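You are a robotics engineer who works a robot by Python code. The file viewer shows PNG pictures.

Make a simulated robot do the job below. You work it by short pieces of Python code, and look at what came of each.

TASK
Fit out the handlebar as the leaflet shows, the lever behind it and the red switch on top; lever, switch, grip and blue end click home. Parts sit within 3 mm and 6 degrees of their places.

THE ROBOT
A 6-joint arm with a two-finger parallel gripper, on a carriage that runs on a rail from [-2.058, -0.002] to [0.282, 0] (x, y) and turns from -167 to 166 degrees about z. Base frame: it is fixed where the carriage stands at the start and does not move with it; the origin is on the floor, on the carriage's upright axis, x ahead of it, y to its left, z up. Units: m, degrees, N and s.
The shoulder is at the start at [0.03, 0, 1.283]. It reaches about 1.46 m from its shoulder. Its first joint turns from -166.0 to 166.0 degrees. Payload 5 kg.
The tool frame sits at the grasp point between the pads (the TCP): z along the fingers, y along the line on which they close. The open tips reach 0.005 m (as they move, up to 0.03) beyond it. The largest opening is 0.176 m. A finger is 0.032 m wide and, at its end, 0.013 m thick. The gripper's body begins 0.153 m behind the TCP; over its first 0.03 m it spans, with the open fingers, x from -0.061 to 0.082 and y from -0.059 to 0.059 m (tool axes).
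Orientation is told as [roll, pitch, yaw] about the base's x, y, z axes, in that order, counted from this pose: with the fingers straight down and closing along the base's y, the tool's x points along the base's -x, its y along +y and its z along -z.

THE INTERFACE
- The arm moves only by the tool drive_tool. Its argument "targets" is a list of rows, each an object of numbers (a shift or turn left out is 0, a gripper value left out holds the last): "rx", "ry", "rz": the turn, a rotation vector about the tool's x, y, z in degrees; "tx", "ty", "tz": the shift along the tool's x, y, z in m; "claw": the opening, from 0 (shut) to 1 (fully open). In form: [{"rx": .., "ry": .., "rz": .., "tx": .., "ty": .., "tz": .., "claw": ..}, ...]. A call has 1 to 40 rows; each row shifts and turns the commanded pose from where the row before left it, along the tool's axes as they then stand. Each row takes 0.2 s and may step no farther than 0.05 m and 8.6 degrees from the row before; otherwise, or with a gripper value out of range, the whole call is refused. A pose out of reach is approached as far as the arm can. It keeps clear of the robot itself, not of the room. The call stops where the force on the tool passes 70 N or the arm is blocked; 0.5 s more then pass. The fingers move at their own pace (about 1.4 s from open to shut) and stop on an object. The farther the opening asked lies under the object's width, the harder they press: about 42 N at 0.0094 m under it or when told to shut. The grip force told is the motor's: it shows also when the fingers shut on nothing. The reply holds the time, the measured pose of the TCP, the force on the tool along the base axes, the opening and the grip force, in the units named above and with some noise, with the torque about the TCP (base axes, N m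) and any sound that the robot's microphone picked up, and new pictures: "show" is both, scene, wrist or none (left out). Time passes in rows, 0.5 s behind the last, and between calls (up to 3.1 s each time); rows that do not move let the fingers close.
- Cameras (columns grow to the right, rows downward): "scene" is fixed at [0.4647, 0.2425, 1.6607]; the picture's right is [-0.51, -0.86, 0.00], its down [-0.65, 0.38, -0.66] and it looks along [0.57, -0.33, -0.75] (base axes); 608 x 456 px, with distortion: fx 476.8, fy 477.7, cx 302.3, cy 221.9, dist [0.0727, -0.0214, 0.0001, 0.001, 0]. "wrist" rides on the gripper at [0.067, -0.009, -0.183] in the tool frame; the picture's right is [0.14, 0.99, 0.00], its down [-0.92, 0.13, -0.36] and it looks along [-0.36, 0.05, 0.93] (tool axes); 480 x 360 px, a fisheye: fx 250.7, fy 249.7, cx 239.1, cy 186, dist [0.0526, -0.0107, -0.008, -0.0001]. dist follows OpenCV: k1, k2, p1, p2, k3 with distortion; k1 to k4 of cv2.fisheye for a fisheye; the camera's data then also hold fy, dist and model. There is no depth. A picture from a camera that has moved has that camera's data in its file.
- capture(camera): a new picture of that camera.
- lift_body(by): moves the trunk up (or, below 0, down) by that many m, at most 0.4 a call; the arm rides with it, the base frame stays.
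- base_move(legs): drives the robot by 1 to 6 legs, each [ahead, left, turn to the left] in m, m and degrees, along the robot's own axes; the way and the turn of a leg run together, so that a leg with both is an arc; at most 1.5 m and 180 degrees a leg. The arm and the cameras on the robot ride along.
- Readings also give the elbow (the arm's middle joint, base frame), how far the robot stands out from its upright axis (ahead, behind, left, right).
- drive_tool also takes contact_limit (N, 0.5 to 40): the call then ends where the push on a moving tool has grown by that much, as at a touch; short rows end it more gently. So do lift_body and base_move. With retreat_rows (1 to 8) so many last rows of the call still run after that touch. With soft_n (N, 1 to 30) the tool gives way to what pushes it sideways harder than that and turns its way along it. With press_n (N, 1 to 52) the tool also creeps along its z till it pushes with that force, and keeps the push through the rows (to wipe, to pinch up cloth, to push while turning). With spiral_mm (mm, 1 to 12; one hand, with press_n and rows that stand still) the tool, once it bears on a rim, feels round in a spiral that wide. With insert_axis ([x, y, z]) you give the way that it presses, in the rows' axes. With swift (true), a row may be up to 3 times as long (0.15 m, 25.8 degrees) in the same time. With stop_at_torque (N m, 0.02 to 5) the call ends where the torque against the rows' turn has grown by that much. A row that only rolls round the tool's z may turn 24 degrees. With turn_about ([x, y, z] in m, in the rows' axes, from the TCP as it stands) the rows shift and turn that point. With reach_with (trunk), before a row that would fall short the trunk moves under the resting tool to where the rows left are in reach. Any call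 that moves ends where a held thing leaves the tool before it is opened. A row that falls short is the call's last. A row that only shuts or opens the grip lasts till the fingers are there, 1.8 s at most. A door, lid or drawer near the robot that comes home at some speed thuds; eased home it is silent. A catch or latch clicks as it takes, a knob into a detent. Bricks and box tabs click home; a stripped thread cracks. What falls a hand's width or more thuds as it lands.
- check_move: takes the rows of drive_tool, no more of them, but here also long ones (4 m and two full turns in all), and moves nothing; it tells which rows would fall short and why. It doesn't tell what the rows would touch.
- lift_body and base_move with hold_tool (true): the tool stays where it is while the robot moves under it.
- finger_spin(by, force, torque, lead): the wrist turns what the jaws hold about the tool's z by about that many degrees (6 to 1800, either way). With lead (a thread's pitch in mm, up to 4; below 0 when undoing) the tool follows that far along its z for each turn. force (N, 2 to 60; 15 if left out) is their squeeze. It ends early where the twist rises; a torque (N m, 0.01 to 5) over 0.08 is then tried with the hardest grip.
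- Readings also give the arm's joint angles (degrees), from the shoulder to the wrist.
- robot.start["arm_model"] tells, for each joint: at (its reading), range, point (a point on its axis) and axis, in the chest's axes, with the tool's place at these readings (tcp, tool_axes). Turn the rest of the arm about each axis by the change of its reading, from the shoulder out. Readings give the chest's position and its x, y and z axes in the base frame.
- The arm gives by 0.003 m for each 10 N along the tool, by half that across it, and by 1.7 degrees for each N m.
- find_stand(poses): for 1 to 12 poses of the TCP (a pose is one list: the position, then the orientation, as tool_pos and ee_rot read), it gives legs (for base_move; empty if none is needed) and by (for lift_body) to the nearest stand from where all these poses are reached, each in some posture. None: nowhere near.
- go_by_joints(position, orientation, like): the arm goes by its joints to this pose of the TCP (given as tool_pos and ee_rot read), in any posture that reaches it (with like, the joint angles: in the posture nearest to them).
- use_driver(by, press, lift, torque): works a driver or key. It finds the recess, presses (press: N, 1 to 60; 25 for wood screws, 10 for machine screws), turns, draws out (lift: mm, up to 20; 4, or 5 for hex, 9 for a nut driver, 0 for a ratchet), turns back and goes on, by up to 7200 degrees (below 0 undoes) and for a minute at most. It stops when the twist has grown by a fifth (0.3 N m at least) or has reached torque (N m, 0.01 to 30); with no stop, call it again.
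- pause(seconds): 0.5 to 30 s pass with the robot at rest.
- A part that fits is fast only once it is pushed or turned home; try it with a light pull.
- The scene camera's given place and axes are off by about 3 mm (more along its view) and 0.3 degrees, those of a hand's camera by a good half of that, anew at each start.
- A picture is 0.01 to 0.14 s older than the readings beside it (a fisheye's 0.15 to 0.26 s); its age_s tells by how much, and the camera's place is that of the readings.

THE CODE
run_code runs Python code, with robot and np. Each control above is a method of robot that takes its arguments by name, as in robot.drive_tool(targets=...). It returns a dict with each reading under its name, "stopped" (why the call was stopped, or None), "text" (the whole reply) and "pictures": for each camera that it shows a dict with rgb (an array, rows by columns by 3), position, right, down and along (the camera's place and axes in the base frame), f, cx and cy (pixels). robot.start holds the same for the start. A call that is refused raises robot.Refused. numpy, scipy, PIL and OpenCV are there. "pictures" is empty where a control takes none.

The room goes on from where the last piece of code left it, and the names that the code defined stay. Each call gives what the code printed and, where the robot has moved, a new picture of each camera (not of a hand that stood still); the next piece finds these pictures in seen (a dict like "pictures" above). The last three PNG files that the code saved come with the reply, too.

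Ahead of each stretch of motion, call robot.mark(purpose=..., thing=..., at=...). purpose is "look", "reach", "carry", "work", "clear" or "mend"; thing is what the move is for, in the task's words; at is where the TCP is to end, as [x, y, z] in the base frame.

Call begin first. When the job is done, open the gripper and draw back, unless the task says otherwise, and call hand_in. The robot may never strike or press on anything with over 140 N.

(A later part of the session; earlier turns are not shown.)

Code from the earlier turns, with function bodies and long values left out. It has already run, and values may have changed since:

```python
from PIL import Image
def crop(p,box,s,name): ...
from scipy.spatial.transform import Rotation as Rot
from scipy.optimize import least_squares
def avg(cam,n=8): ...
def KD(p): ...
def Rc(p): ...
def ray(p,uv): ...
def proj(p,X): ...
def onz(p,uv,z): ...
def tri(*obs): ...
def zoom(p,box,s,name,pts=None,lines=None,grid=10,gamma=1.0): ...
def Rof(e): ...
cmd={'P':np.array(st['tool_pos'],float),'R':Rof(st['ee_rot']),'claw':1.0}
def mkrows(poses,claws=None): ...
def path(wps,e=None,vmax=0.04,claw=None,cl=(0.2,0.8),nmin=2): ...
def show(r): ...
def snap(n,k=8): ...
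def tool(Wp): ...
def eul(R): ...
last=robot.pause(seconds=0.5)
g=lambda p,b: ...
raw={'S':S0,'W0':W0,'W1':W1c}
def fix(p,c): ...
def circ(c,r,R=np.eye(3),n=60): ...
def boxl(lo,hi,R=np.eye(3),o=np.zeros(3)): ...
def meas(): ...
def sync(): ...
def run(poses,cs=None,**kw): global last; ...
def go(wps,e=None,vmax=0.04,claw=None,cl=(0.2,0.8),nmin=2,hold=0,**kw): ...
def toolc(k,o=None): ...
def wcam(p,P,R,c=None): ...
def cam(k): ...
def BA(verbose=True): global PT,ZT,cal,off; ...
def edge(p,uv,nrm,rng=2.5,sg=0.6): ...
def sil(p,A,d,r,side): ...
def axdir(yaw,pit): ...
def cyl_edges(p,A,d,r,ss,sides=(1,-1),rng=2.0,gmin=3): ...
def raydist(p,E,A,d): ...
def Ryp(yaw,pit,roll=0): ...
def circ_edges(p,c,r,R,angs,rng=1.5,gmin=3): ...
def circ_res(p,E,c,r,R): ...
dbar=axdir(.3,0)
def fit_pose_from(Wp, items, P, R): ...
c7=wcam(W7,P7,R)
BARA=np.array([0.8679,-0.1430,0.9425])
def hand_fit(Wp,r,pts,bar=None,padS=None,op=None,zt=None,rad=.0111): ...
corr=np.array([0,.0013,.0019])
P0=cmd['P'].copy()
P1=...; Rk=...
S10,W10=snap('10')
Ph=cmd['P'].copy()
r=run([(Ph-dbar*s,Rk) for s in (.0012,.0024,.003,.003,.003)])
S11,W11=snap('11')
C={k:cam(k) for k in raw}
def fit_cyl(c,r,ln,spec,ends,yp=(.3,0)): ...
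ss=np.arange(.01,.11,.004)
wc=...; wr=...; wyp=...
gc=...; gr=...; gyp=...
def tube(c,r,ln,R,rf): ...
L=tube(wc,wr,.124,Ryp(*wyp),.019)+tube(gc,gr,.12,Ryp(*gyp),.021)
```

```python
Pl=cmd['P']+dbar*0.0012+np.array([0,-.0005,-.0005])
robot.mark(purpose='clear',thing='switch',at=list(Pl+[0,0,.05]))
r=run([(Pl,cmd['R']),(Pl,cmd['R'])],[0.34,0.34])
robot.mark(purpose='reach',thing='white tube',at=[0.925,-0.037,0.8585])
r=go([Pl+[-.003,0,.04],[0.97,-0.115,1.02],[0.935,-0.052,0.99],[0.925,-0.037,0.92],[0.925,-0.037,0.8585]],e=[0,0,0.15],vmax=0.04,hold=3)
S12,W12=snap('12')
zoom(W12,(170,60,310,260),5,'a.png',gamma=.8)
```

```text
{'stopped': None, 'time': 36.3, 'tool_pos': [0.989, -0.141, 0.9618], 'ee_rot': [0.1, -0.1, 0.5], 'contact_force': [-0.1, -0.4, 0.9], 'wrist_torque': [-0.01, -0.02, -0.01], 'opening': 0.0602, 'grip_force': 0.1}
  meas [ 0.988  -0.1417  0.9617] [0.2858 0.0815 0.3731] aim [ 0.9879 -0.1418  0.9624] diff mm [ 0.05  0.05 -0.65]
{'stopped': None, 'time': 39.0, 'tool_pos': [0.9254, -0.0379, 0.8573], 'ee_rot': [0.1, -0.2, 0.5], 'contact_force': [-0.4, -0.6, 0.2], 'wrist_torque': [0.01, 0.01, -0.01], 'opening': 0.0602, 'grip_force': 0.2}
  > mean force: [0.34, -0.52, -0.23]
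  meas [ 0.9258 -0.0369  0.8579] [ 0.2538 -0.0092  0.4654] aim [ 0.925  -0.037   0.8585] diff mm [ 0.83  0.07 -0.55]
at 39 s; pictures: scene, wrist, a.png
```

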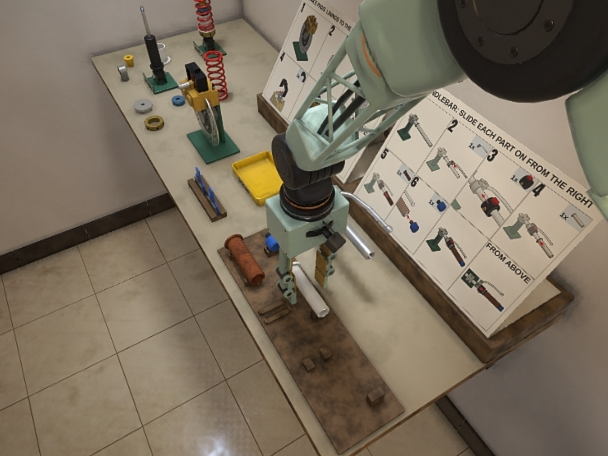

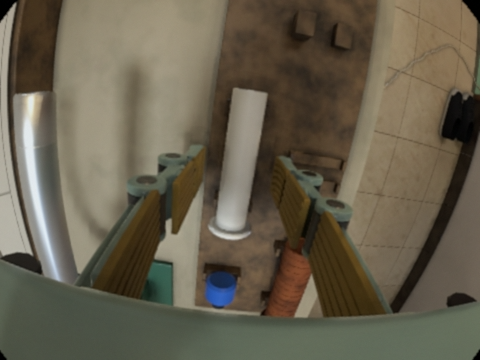

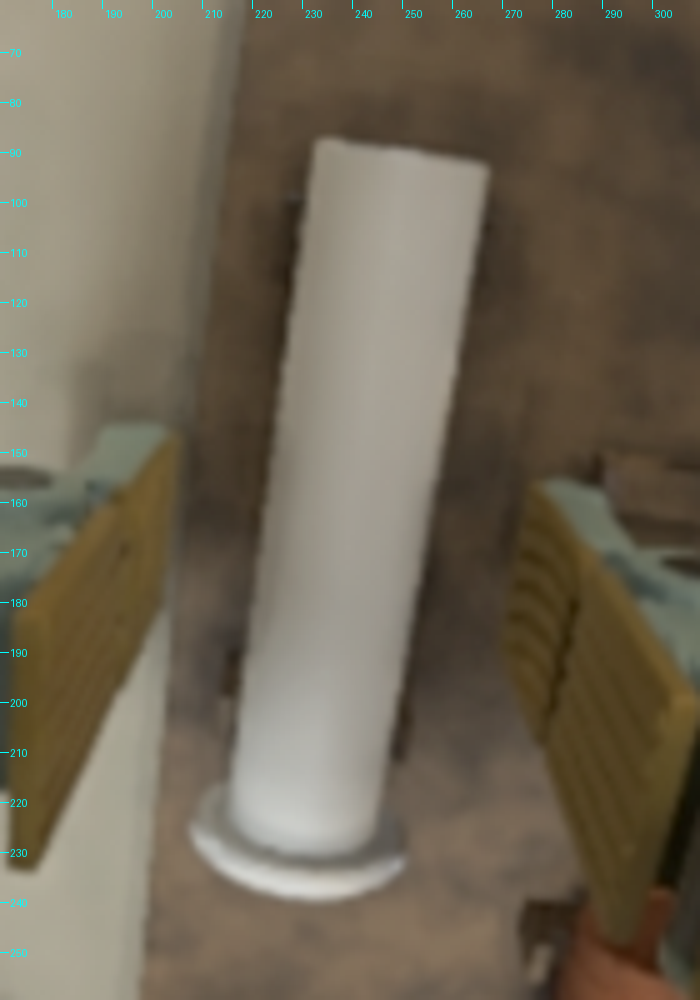

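```python
tgt=cmd['P']+np.array([0,-.0002,0]); Rk=cmd['R'].copy()
r=run([(tgt,Rk)]*4,[0.19,0,0,0])
S13,W13=snap('13')
if 0.023<r['opening']<0.029:
    robot.mark(purpose='carry',thing='white tube',at=[0.799,-0.1428,0.962])
    r=go([tgt+[-.002,0,.03],[0.85,-0.05,0.935],[0.797,-0.10,0.958],[0.793,-0.137,0.962],[0.799,-0.1428,0.962]],e=[0,0,0.25],vmax=0.035,hold=3)
    S14,W14=snap('14',12)
    zoom(W14,(180,70,300,320),4,'a.png',gamma=.9)
    zoom(S14,(350,230,450,330),10,'b.png',gamma=1)
```

```text
{'stopped': None, 'time': 40.6, 'tool_pos': [0.9257, -0.0358, 0.8577], 'ee_rot': [0.1, -0.1, 0.5], 'contact_force': [-1.3, -0.3, 0.3], 'wrist_torque': [-0.01, 0.0, 0.01], 'opening': 0.0265, 'grip_force': 41.8}
  > mean force: [0.0, -0.06, -0.1]
  meas [ 0.925  -0.0363  0.8568] [0.2716 0.0343 0.3522] aim [ 0.925  -0.0372  0.8585] diff mm [ 0.01  0.9  -1.7 ]
{'stopped': None, 'time': 43.3, 'tool_pos': [0.8009, -0.1449, 0.9603], 'ee_rot': [0.1, -0.1, 0.5], 'contact_force': [0.7, -0.2, -0.2], 'wrist_torque': [0.01, 0.01, 0.0], 'opening': 0.0265, 'grip_force': 41.3}
  > mean force: [0.14, -0.45, -0.11]
  meas [ 0.8004 -0.1449  0.959 ] [0.2059 0.0351 0.352 ] aim [ 0.799  -0.1428  0.962 ] diff mm [ 1.41 -2.11 -3.01]
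at 43 s; pictures: scene, wrist, a.png, b.png
```

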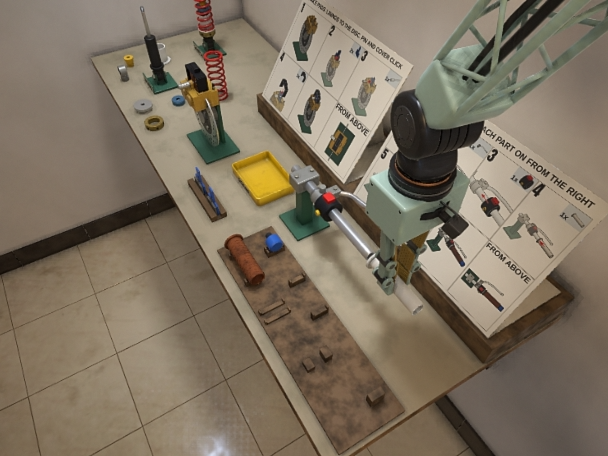

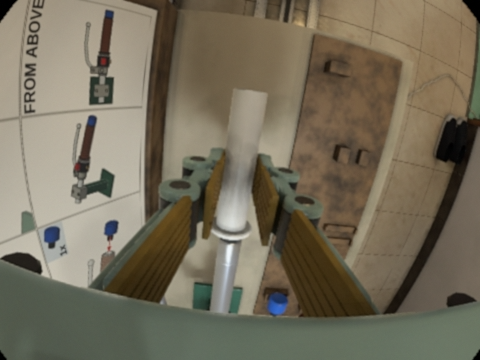

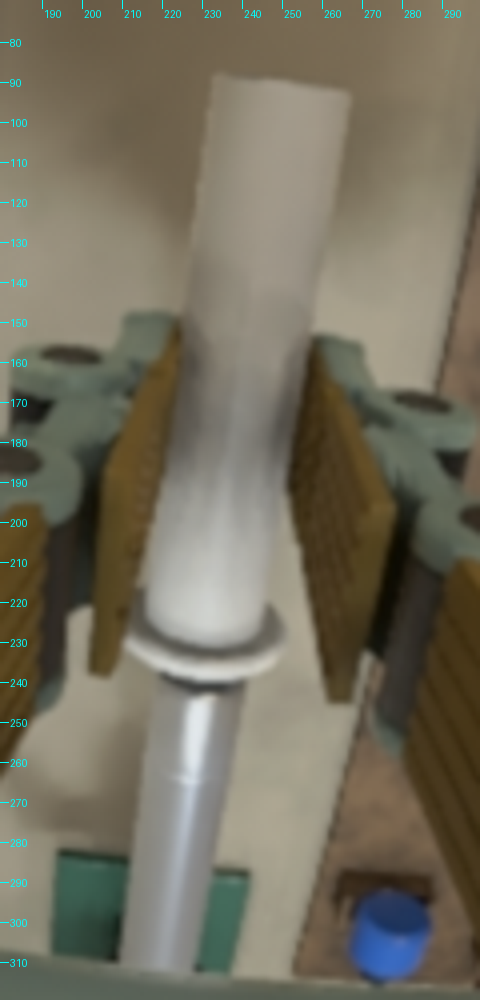

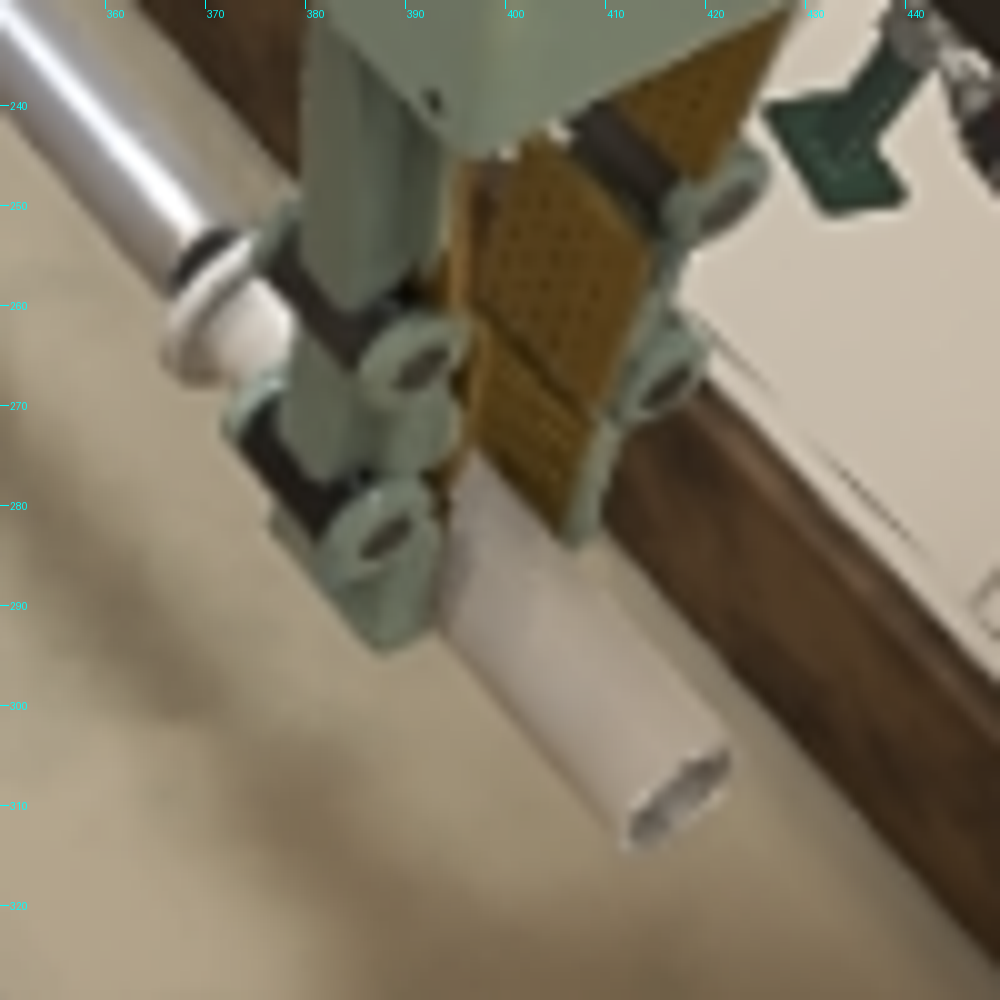

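```python
P14,R14=hand_fit(W14,last,[(PT['pl-'],(193.5,282.5)),(PT['pl+'],(241.8,287.8)),(PT['blue'],(277.8,296.8))],bar=np.arange(.012,.085,.003))
c14=wcam(W14,P14,R14); S14c=fix(S14,cal)
def fit_part(c,r,sils,circs,yp=(.3,0),sig=(1,1),rng=1.8,free_r=False):
    yp=np.array(yp,float); yp0=yp.copy()
    for it in range(3):
        R=Ryp(*yp); d=R[:,0]
        ES=[(k,cyl_edges(k,c,d,r,ss,sd,rng=rng,gmin=2)) for k,ss,sd in sils]
        EC=[(k,s,rr,circ_edges(k,c+d*s,rr,R,a,rng)) for k,s,rr,a in circs]
        def f(x):
            R=Ryp(x[3]*1e3,x[4]*1e3); d=R[:,0]; q=[]
            for k,E in ES:
                if len(E): q.append((np.abs(raydist(k,E,x[:3],d))-x[5])*k['f']/np.linalg.norm(k['position']-c))
            for k,s,rr,E in EC:
                if len(E): q.append(circ_res(k,E,x[:3]+d*s,rr,R))
            return np.concatenate(q+[(x[3:5]*1e3-yp0)/np.array(sig)*.5,[(x[5]-r)/(.002 if free_r else .00005)]])
        s=least_squares(f,np.r_[c,yp/1e3,r],x_scale=1e-3,loss='soft_l1',f_scale=.3); c=s.x[:3]; yp=s.x[3:5]*1e3
    print('rear',c,'yaw,pitch',yp,'r',s.x[5],'rms',np.std(s.fun))
    pts={}
    for k,E in ES+[(e[0],e[3]) for e in EC]:
        if len(E): pts.setdefault(k['model'],[]).extend(E)
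    return c,yp,pts
c,yp,pts=fit_part(P14+np.array([-.066,0,-.018]),wr,[(c14,np.r_[.005:.045:.003,.09:.112:.003],(1,-1)),(S14c,np.r_[.004:.045:.003],(1,-1))],
   [(c14,0,wr,np.r_[20:160:15]),(c14,.124,.019,np.r_[30:150:10]),(S14c,.124,.019,np.r_[-10:20:8,60:120:10]),(S14c,0,.0116,np.r_[0:360:20])],free_r=True)
R=Ryp(*yp); print('front',c+R[:,0]*.124,'in hand',c-P14)
L=tube(c,wr,.124,R,.019)+[circ(BARA,.0111,R)]
zoom(c14,(180,70,300,320),4,'a.png',lines=[proj(c14,l) for l in L],pts=pts['fisheye'])
zoom(S14c,(350,230,450,330),10,'b.png',lines=[proj(S14c,l) for l in L],pts=pts['radial'])
```

```text
hand [ 0.801  -0.1448  0.9598] [ 0.2808 -0.0161  0.516 ] prior [ 0.8007 -0.1449  0.9596] pt res [ 0.2 -0.3  0.3  0.2 -0.6  0.3]
 bar edges [11.1 11.3 11.2 11.1 11.1 10.8 10.9] [-10.6 -10.8 -11.  -10.9 -11.  -11.1 -11.2]
rear [ 0.7342 -0.1453  0.9413] yaw,pitch [-0.0639  0.5816] r 0.013550283311144953 rms 0.5241110849938149
front [ 0.8582 -0.1455  0.9425] in hand [-0.0668 -0.0005 -0.0185]
at 43 s; pictures: a.png, b.png
```

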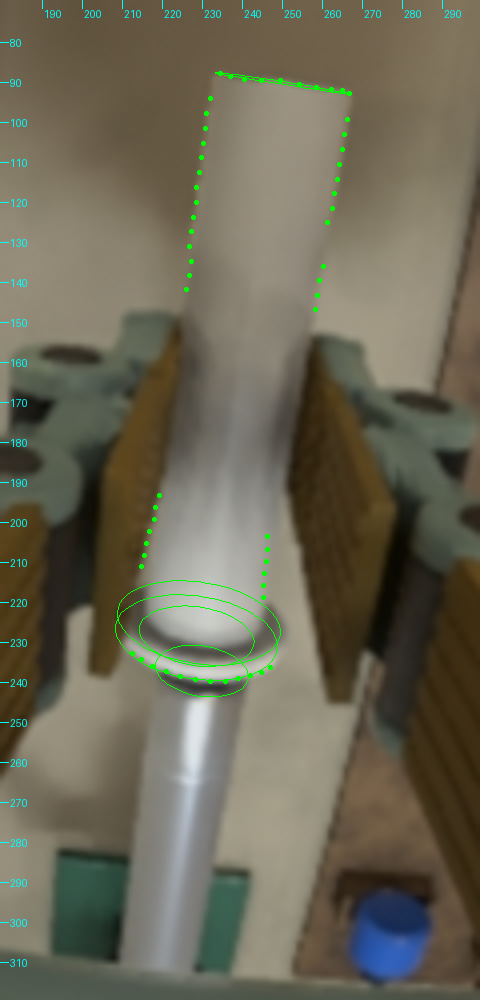

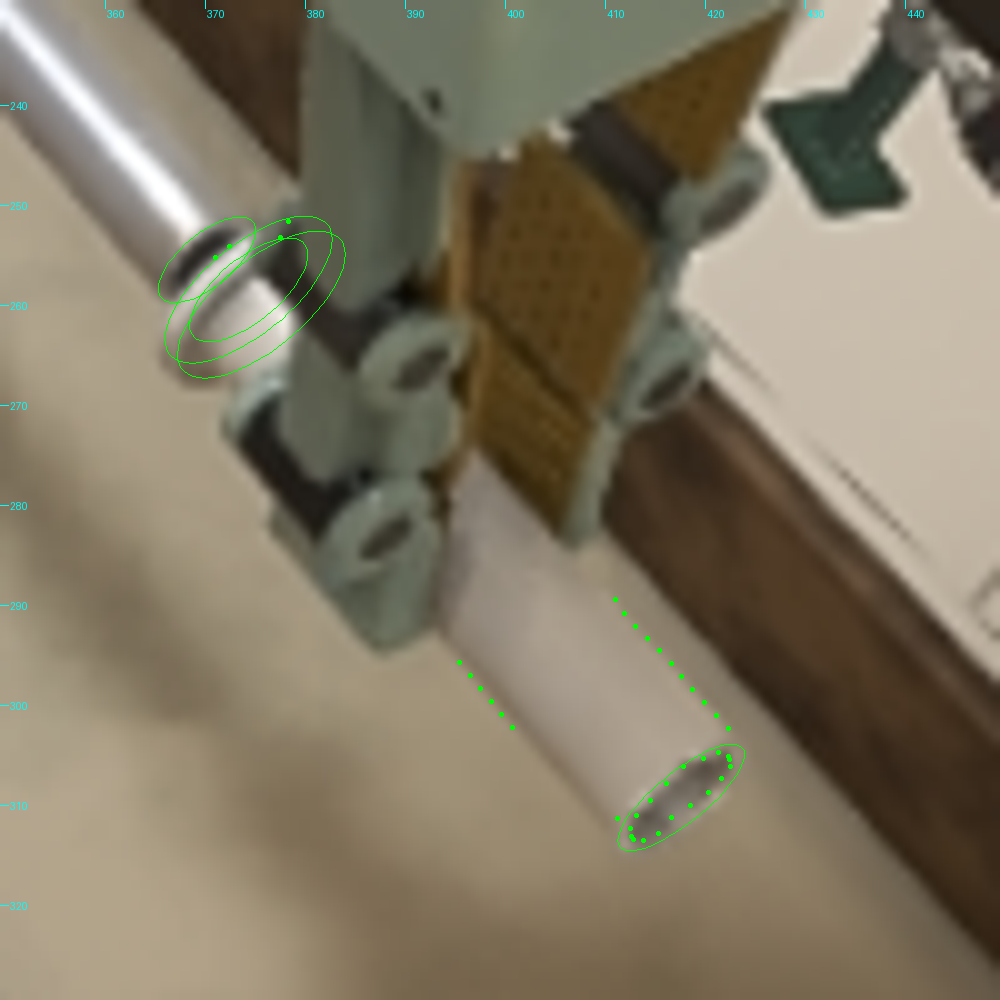

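```python
c,yp,pts=fit_part(P14+np.array([-.0665,-.0004,-.018]),wr,[(c14,np.r_[.005:.045:.003],(1,-1)),(S14c,np.r_[.004:.045:.003],(1,-1))],
   [(c14,0,wr,np.r_[20:160:15]),(c14,.124,.019,np.r_[0:140:8]),(S14c,.124,.019,np.r_[0:50:8]),(S14c,.120,.019,np.r_[-50:0:8]),(S14c,0,.0116,np.r_[0:360:20])],yp=(.5,0),sig=(.5,.5),free_r=True)
R=Ryp(*yp); print('front',c+R[:,0]*.124,'in hand',c-P14)
L=tube(c,wr,.124,R,.019)+[circ(BARA,.0111,R)]
c13=wcam(W13,P14,R14)
c2,yp2,_=fit_part(P14+np.array([-.0665,-.0004,-.018]),wr,[(c13,np.r_[.005:.045:.003,.095:.112:.003],(1,-1))],[(c13,0,wr,np.r_[20:160:15]),(c13,.124,.019,np.r_[0:140:8])],yp=(.5,0),sig=(.5,.1))
im=Image.new('RGB',(1200,600))
im.paste(zoom(c14,(200,200,260,260),10,None,lines=[proj(c14,l) for l in L]),(0,0)); im.paste(zoom(c13,(200,200,260,260),10,None,lines=[proj(c14,l) for l in L]),(600,0)); im.save('a.png')
zoom(S14c,(355,240,395,280),25,'b.png',lines=[proj(S14c,l) for l in L],pts=pts['radial'])
```

```text
rear [ 0.7344 -0.1456  0.9413] yaw,pitch [0.8238 0.3884] r 0.013572536326008234 rms 0.3867938433717797
front [ 0.8583 -0.1439  0.9422] in hand [-0.0667 -0.0008 -0.0184]
rear [ 0.7338 -0.1455  0.9431] yaw,pitch [ 0.4886 -0.0126] r 0.013484649772754119 rms 0.24411825613956867
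at 43 s; pictures: a.png, b.png
```

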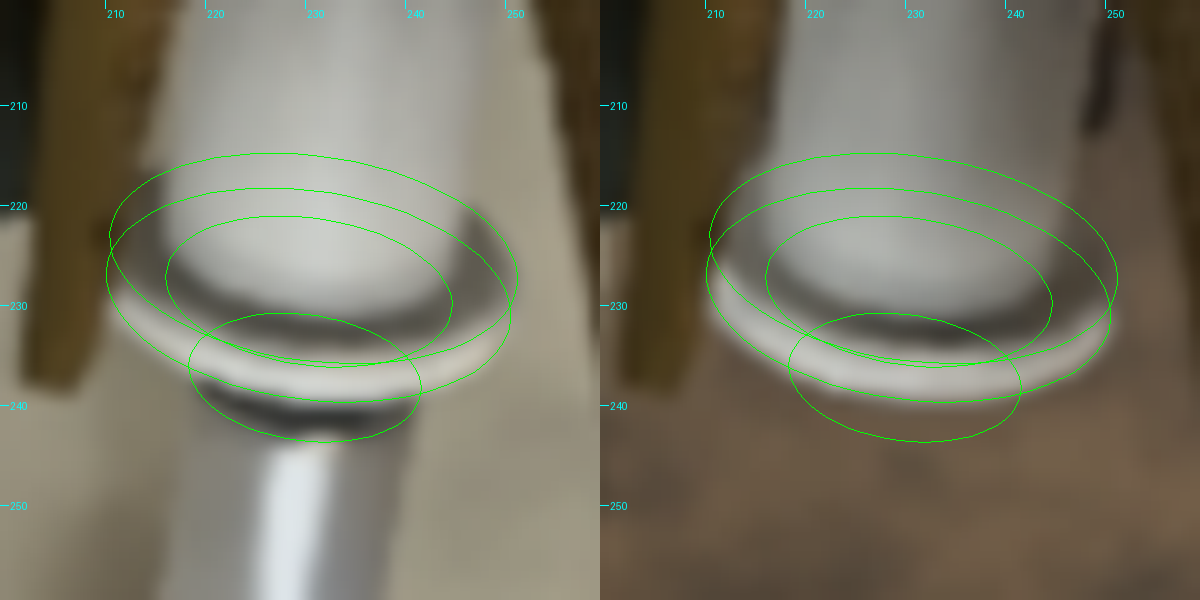

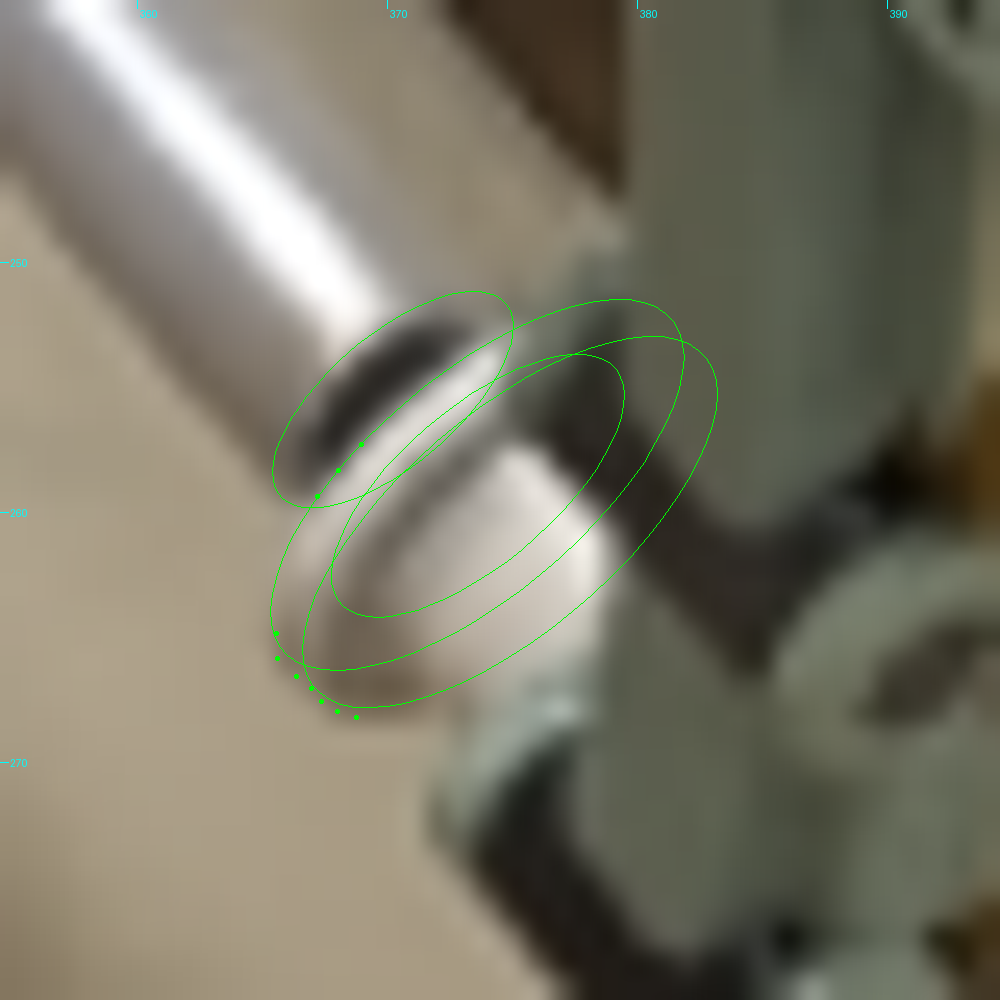

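```python
P0=cmd['P'].copy(); Rk=Rot.from_euler('z',-0.25,degrees=True).as_matrix()@cmd['R']; corr=np.array([0,.0012,.0005])
robot.mark(purpose='work',thing='white tube',at=list(P0+corr+dbar*.05))
r=run([(P0+corr+dbar*s,Rk) for s in(.003,.006,.009,.012,.016,.020,.025,.03,.035,.04,.045,.05)],contact_limit=10)
```

```text
{'stopped': None, 'time': 46.2, 'tool_pos': [0.8505, -0.142, 0.9604], 'ee_rot': [0.4, -0.1, -0.1], 'contact_force': [-0.8, -0.2, 0.6], 'wrist_torque': [-0.02, 0.02, -0.02], 'opening': 0.0261, 'grip_force': 41.2}
  meas [ 0.8497 -0.1417  0.9602] [ 0.2864  0.0231 -0.0586] aim [ 0.849  -0.1413  0.9625] diff mm [ 0.72 -0.4  -2.28]
at 46 s; pictures: scene, wrist
```

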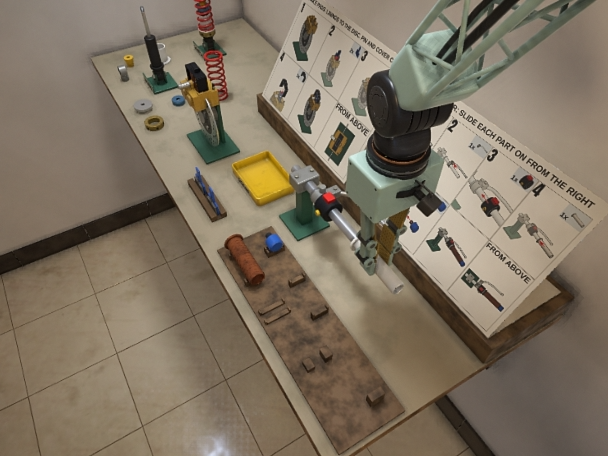

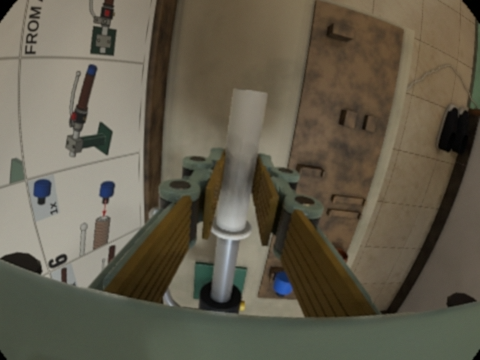

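```python
P0=cmd['P'].copy()
robot.mark(purpose='work',thing='white tube',at=list(P0+dbar*(0.938-P0[0])))
r=go([P0+dbar*(0.926-P0[0])+np.array([0,-.0003,0])],vmax=0.018)
if not r['stopped'] and np.linalg.norm(r['contact_force'])<15:
    P1=cmd['P'].copy(); Rk=cmd['R'].copy()
    r=run([(P1+dbar*s,Rk) for s in np.r_[.004,.007,np.arange(.009,.021,.0015)]],contact_limit=12)
S15,W15=snap('15')
zoom(W15,(180,70,300,320),4,'a.png',gamma=.8)
zoom(W15,(195,195,275,275),12,'b.png',gamma=.7)
```

```text
{'stopped': None, 'time': 48.0, 'tool_pos': [0.9279, -0.1412, 0.9639], 'ee_rot': [0.4, 0.0, -0.1], 'contact_force': [0.0, -0.7, -1.0], 'wrist_torque': [-0.03, 0.0, 0.02], 'opening': 0.0261, 'grip_force': 41.1}
  meas [ 0.9274 -0.1419  0.9623] [ 0.1941  0.0953 -0.0702] aim [ 0.926  -0.1412  0.9625] diff mm [ 1.39 -0.71 -0.19]
{'stopped': "stopped in row 8: the force on the tool changed by as much as was asked; the commanded pose now lies on the row's line, as far along as the tool got", 'time': 50.1, 'tool_pos': [0.9358, -0.1407, 0.9615], 'ee_rot': [0.4, 0.0, 0.0], 'contact_force': [-1.5, 0.1, -0.8], 'wrist_torque': [0.02, 0.03, -0.02], 'opening': 0.0261, 'grip_force': 42.0}
  > stopped in row 8: the force on the tool changed by as much as was asked; the commanded pose now lies on the row's line, as far along as the tool got
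  meas [ 0.936  -0.1423  0.9608] [ 0.2202  0.0383 -0.0291] aim [ 0.947  -0.1411  0.9625] diff mm [-11.03  -1.19  -1.71]
at 50 s; pictures: scene, wrist, a.png, b.png
```

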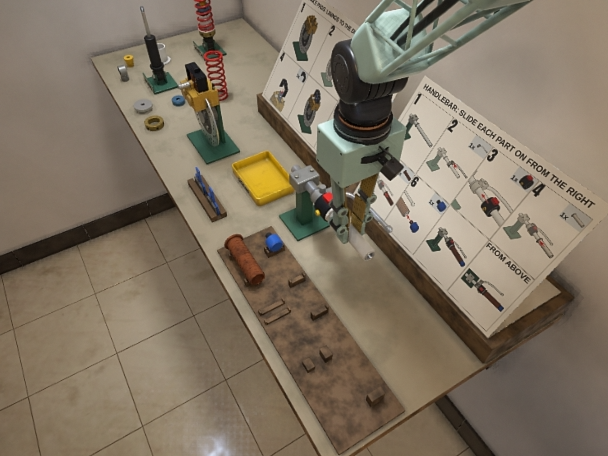

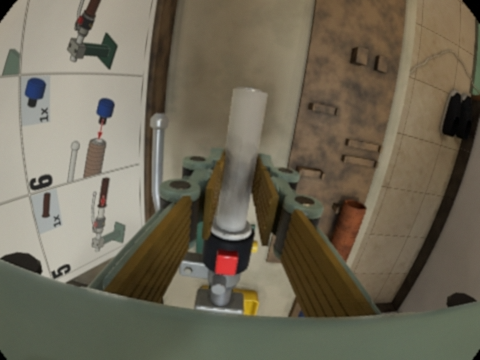

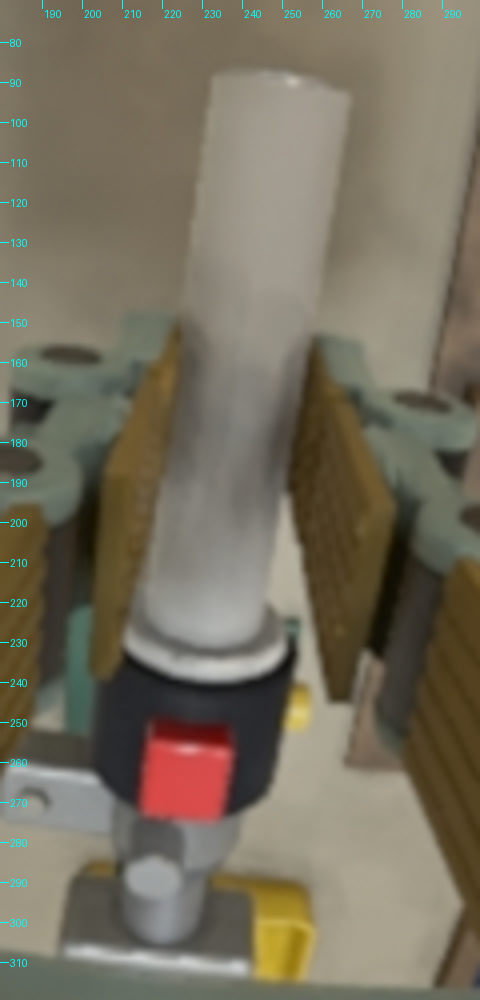

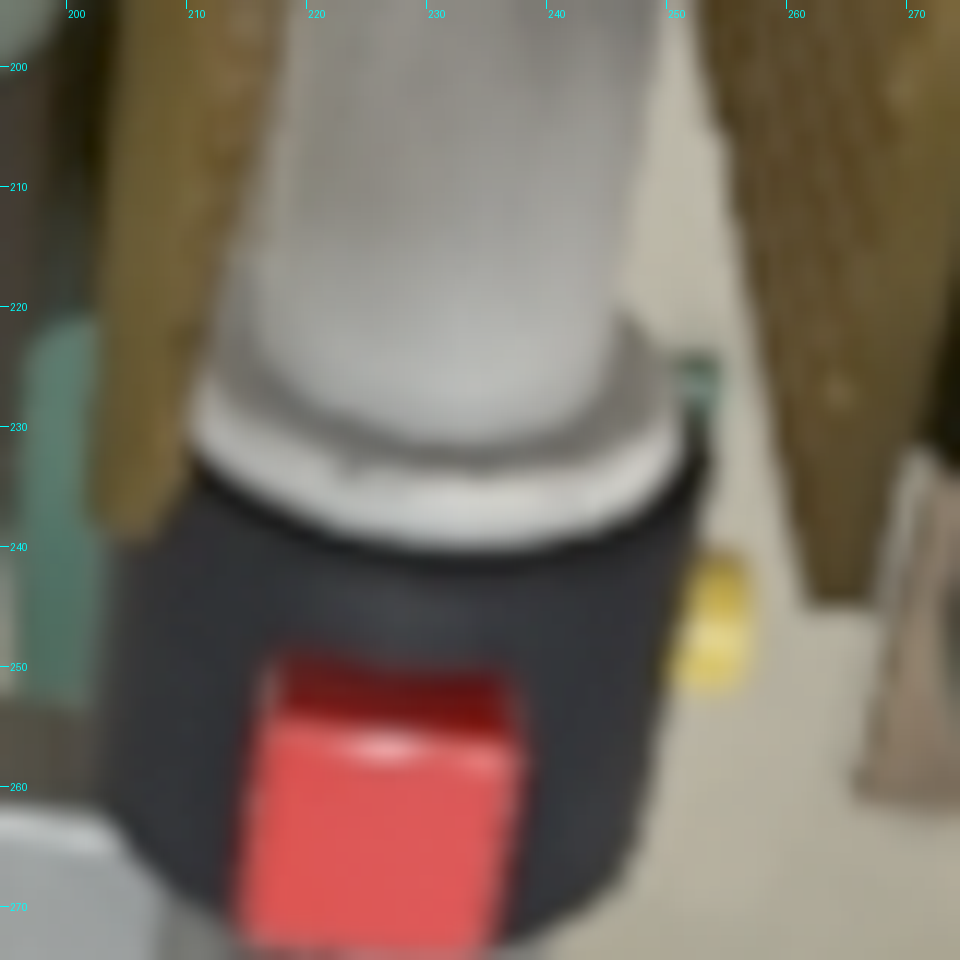

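```python
cmd['R']=Rk.copy(); cmd['P']=P1+dbar*(0.936-P1[0])
Pl=cmd['P'].copy()
robot.mark(purpose='clear',thing='white tube',at=list(Pl+[0,0,.05]))
r=run([(Pl,cmd['R']),(Pl,cmd['R'])],[0.31,0.31])
robot.mark(purpose='reach',thing='grip',at=[1.052,0.0375,0.859])
r=go([Pl+[0,0,.038],[0.95,-0.10,1.015],[1.025,0.005,0.985],[1.051,0.0365,0.92],[1.052,0.0375,0.859]],e=[0,0,0.2],vmax=0.04,hold=3)
S16,W16=snap('16')
zoom(W16,(170,60,310,260),5,'a.png',gamma=.7)
zoom(S16,(300,170,400,270),10,'b.png',gamma=.9)
```

```text
{'stopped': None, 'time': 50.8, 'tool_pos': [0.9362, -0.1428, 0.9605], 'ee_rot': [0.4, 0.0, 0.0], 'contact_force': [0.1, 0.2, 0.9], 'wrist_torque': [-0.01, 0.0, 0.0], 'opening': 0.0542, 'grip_force': 0.0}
  > mean force: [-0.43, 0.01, -0.28]
  meas [ 0.9353 -0.1426  0.9607] [ 0.3403  0.1395 -0.0237] aim [ 0.936  -0.1412  0.9625] diff mm [-0.66 -1.44 -1.81]
{'stopped': None, 'time': 53.7, 'tool_pos': [1.0538, 0.0354, 0.8584], 'ee_rot': [0.4, 0.0, 0.0], 'contact_force': [-0.3, 0.3, -0.3], 'wrist_torque': [-0.04, 0.01, 0.02], 'opening': 0.0542, 'grip_force': 0.1}
  > mean force: [0.03, -0.04, -0.73]
  meas [1.0531 0.036  0.8575] [ 0.2283  0.1847 -0.0033] aim [1.052  0.0375 0.859 ] diff mm [ 1.09 -1.46 -1.48]
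at 54 s; pictures: scene, wrist, a.png, b.png
```

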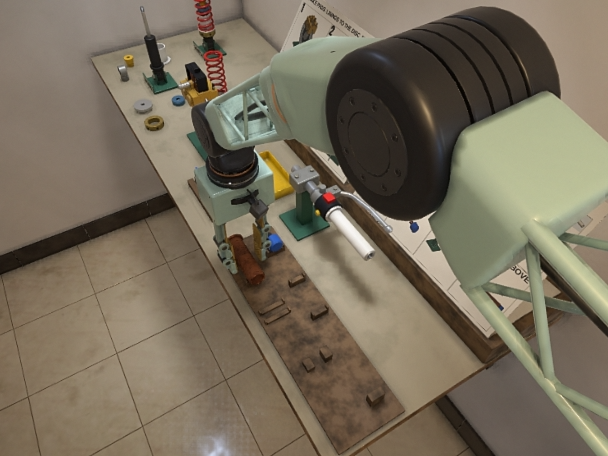

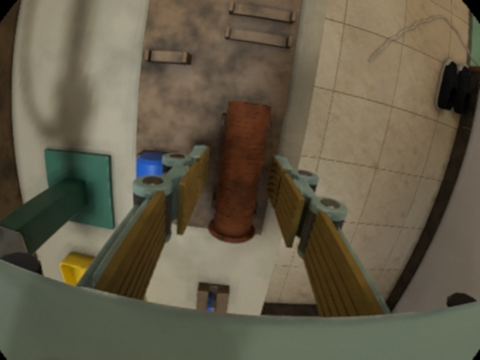

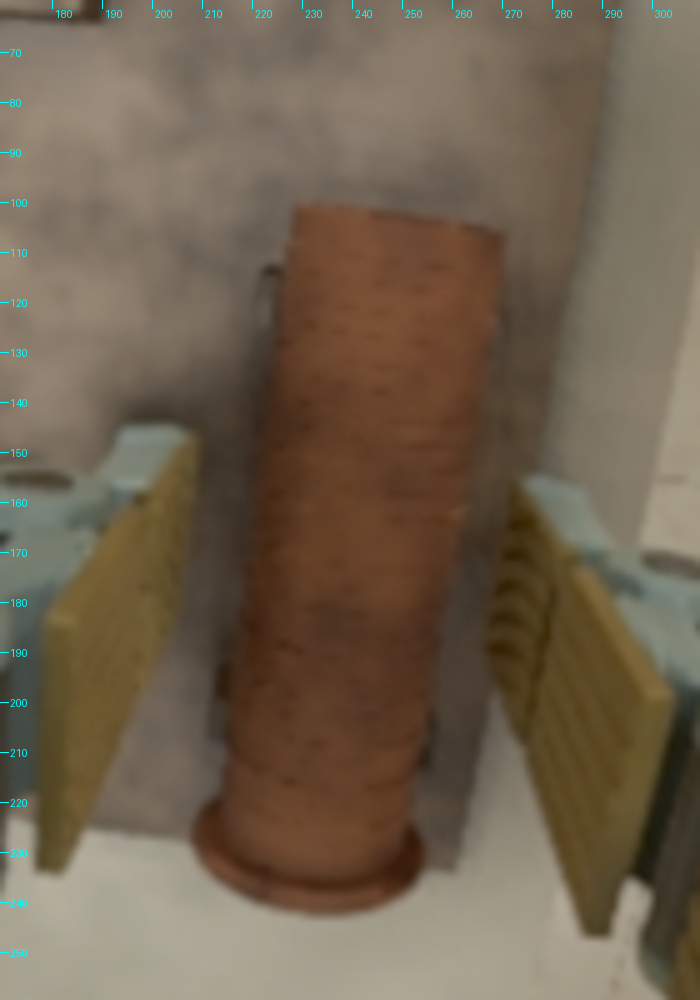

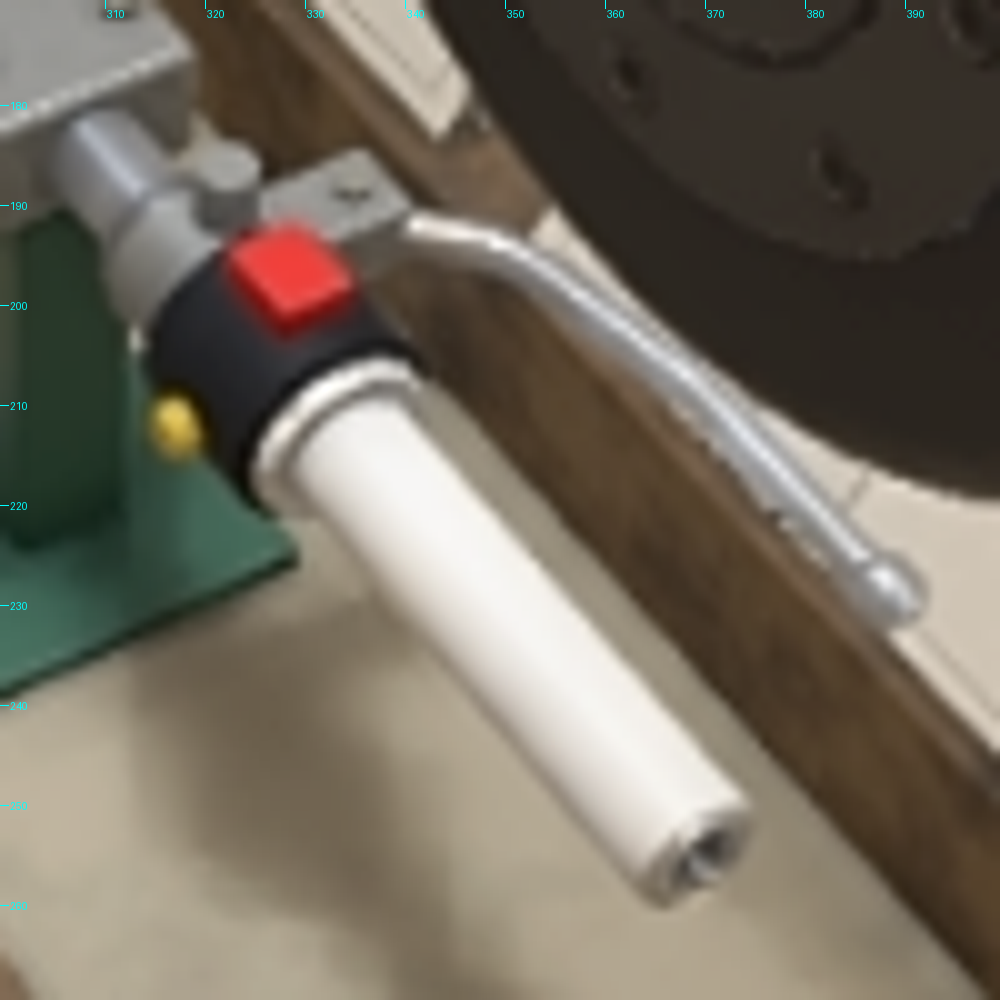

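```python
tgt=cmd['P']+np.array([0,.0014,0]); Rk=cmd['R'].copy()
r=run([(tgt,Rk)]*4,[0.23,0,0,0])
S17,W17=snap('17')
if 0.029<r['opening']<0.037:
    robot.mark(purpose='carry',thing='grip',at=[0.796,-0.1418,0.962])
    r=go([tgt+[-.003,0,.03],[0.93,0.0,0.935],[0.81,-0.07,0.958],[0.789,-0.132,0.962],[0.796,-0.1418,0.962]],e=[0,0,0.3],vmax=0.04,hold=3)
    S18,W18=snap('18',12)
    zoom(W18,(180,80,300,320),5,'a.png',gamma=.8)
    zoom(S18,(350,230,450,330),10,'b.png',gamma=.7)
```

```text
{'stopped': None, 'time': 55.0, 'tool_pos': [1.0542, 0.0375, 0.8567], 'ee_rot': [0.4, 0.0, 0.0], 'contact_force': [-0.3, -0.3, 0.2], 'wrist_torque': [0.01, -0.02, -0.02], 'opening': 0.0331, 'grip_force': 42.0}
  > mean force: [-0.21, 0.03, -0.38]
  meas [1.0524 0.0384 0.8586] [0.3502 0.0537 0.0075] aim [1.052  0.0389 0.859 ] diff mm [ 0.41 -0.45 -0.41]
{'stopped': None, 'time': 58.4, 'tool_pos': [0.7961, -0.1425, 0.9597], 'ee_rot': [0.3, -0.2, 0.3], 'contact_force': [-0.2, -0.7, -0.8], 'wrist_torque': [0.0, 0.04, 0.01], 'opening': 0.0331, 'grip_force': 41.7}
  > mean force: [0.04, -0.31, -0.46]
  meas [ 0.7963 -0.1433  0.9608] [0.24   0.0563 0.2891] aim [ 0.796  -0.1418  0.962 ] diff mm [ 0.25 -1.48 -1.23]
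at 58 s; pictures: scene, wrist, a.png, b.png
```

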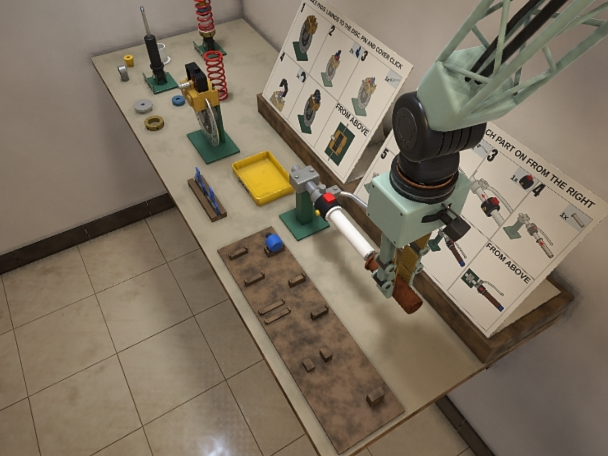

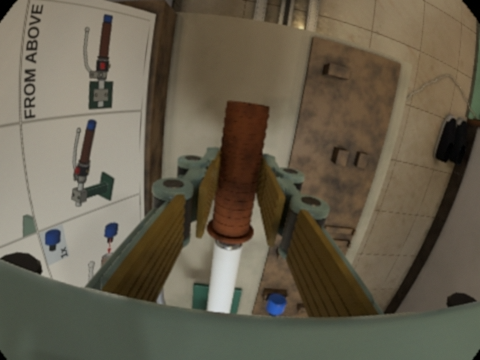

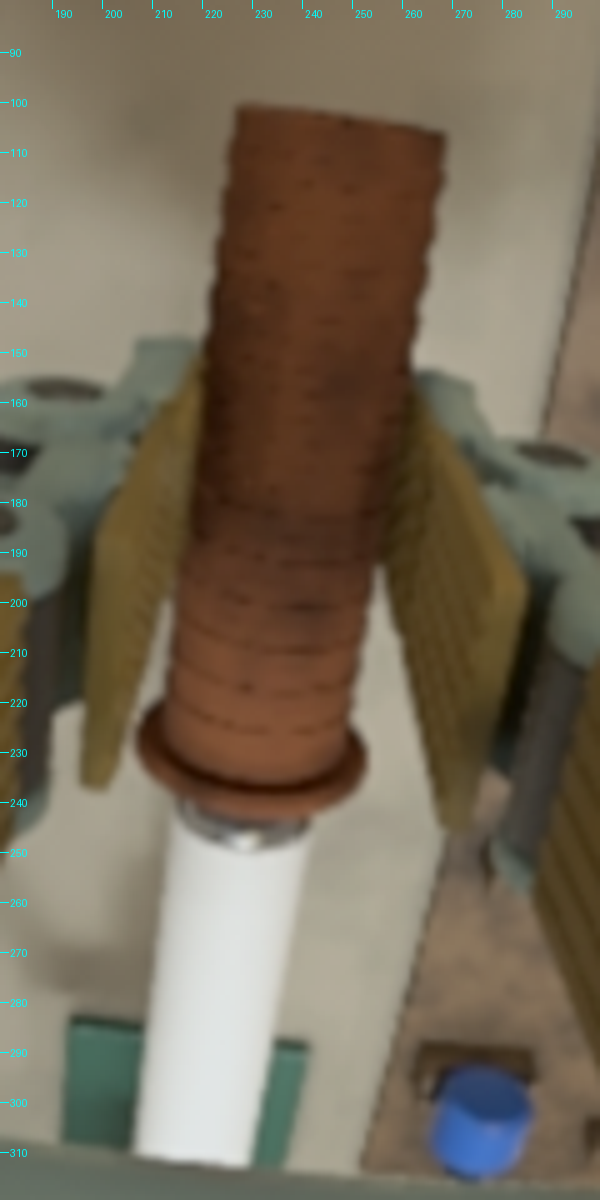

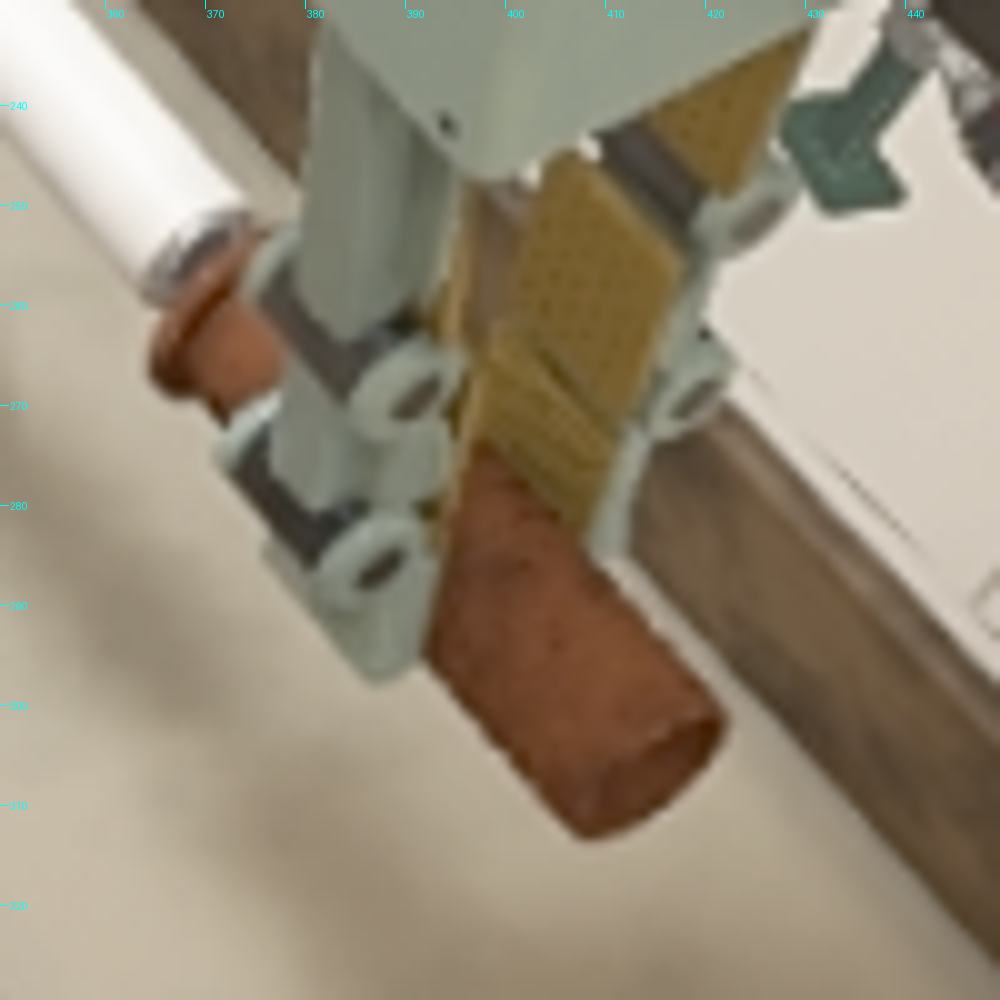

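```python
P18,R18=hand_fit(W18,last,[(PT['pl-'],(193.3,283.3)),(PT['pl+'],(241.3,288.5)),(PT['blue'],(276.8,298))],bar=np.arange(.012,.08,.003),rad=.0135)
c18=wcam(W18,P18,R18); S18c=fix(S18,cal); S16c=fix(S16,cal)
print('white tube on the bar')
ct,ypt,_=fit_part(BARA+np.array([.0015,0,-.0005]),wr,[(c18,np.r_[.01:.08:.003],(1,-1)),(S16c,np.r_[.006:.11:.004],(1,-1))],[(S16c,0,wr,np.r_[30:150:15])],yp=(.3,0),sig=(.3,.3),free_r=True)
print('grip')
gl=.1165
c,yp,pts=fit_part(P18+np.array([-.057,-.0004,-.018]),.0166,[(c18,np.r_[.003:.036:.002,.08:.105:.002],(1,-1)),(S18c,np.r_[.004:.036:.002],(1,-1))],
   [(c18,0,.0166,np.r_[20:160:15]),(c18,gl,.021,np.r_[0:180:10]),(S18c,gl,.021,np.r_[0:50:8]),(S18c,gl-.004,.021,np.r_[-40:0:8]),(S18c,0,.0166,np.r_[180:360:15])],yp=(.3,0),sig=(.5,.5),free_r=True)
R=Ryp(*yp); print('front',c+R[:,0]*gl,'in hand',c-P18)
L=tube(c,.0166,gl,R,.021)+[circ(ct,wr,R)]
zoom(c18,(180,80,300,320),5,'a.png',lines=[proj(c18,l) for l in L],pts=pts['fisheye'])
zoom(S18c,(350,230,450,330),10,'b.png',lines=[proj(S18c,l) for l in L],pts=pts['radial'])
```

```text
hand [ 0.7966 -0.1434  0.9612] [ 0.2554 -0.0594  0.3333] prior [ 0.7962 -0.1429  0.9602] pt res [ 0.2 -0.   0.2  0.4 -0.5 -0. ]
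 bar edges [13.6 13.4 13.4 13.2 13.5 13.6] [-12.9 -13.  -13.2 -13.2 -13.5 -13.6]
white tube on the bar
rear [ 0.8661 -0.1429  0.9444] yaw,pitch [0.0507 0.0469] r 0.013055373400292797 rms 0.5650232427320111
grip
rear [ 0.74   -0.1438  0.9408] yaw,pitch [0.3504 1.4218] r 0.017256971367151448 rms 0.37662462790787943
front [ 0.8565 -0.1431  0.9437] in hand [-0.0566 -0.0004 -0.0204]
at 58 s; pictures: a.png, b.png
```

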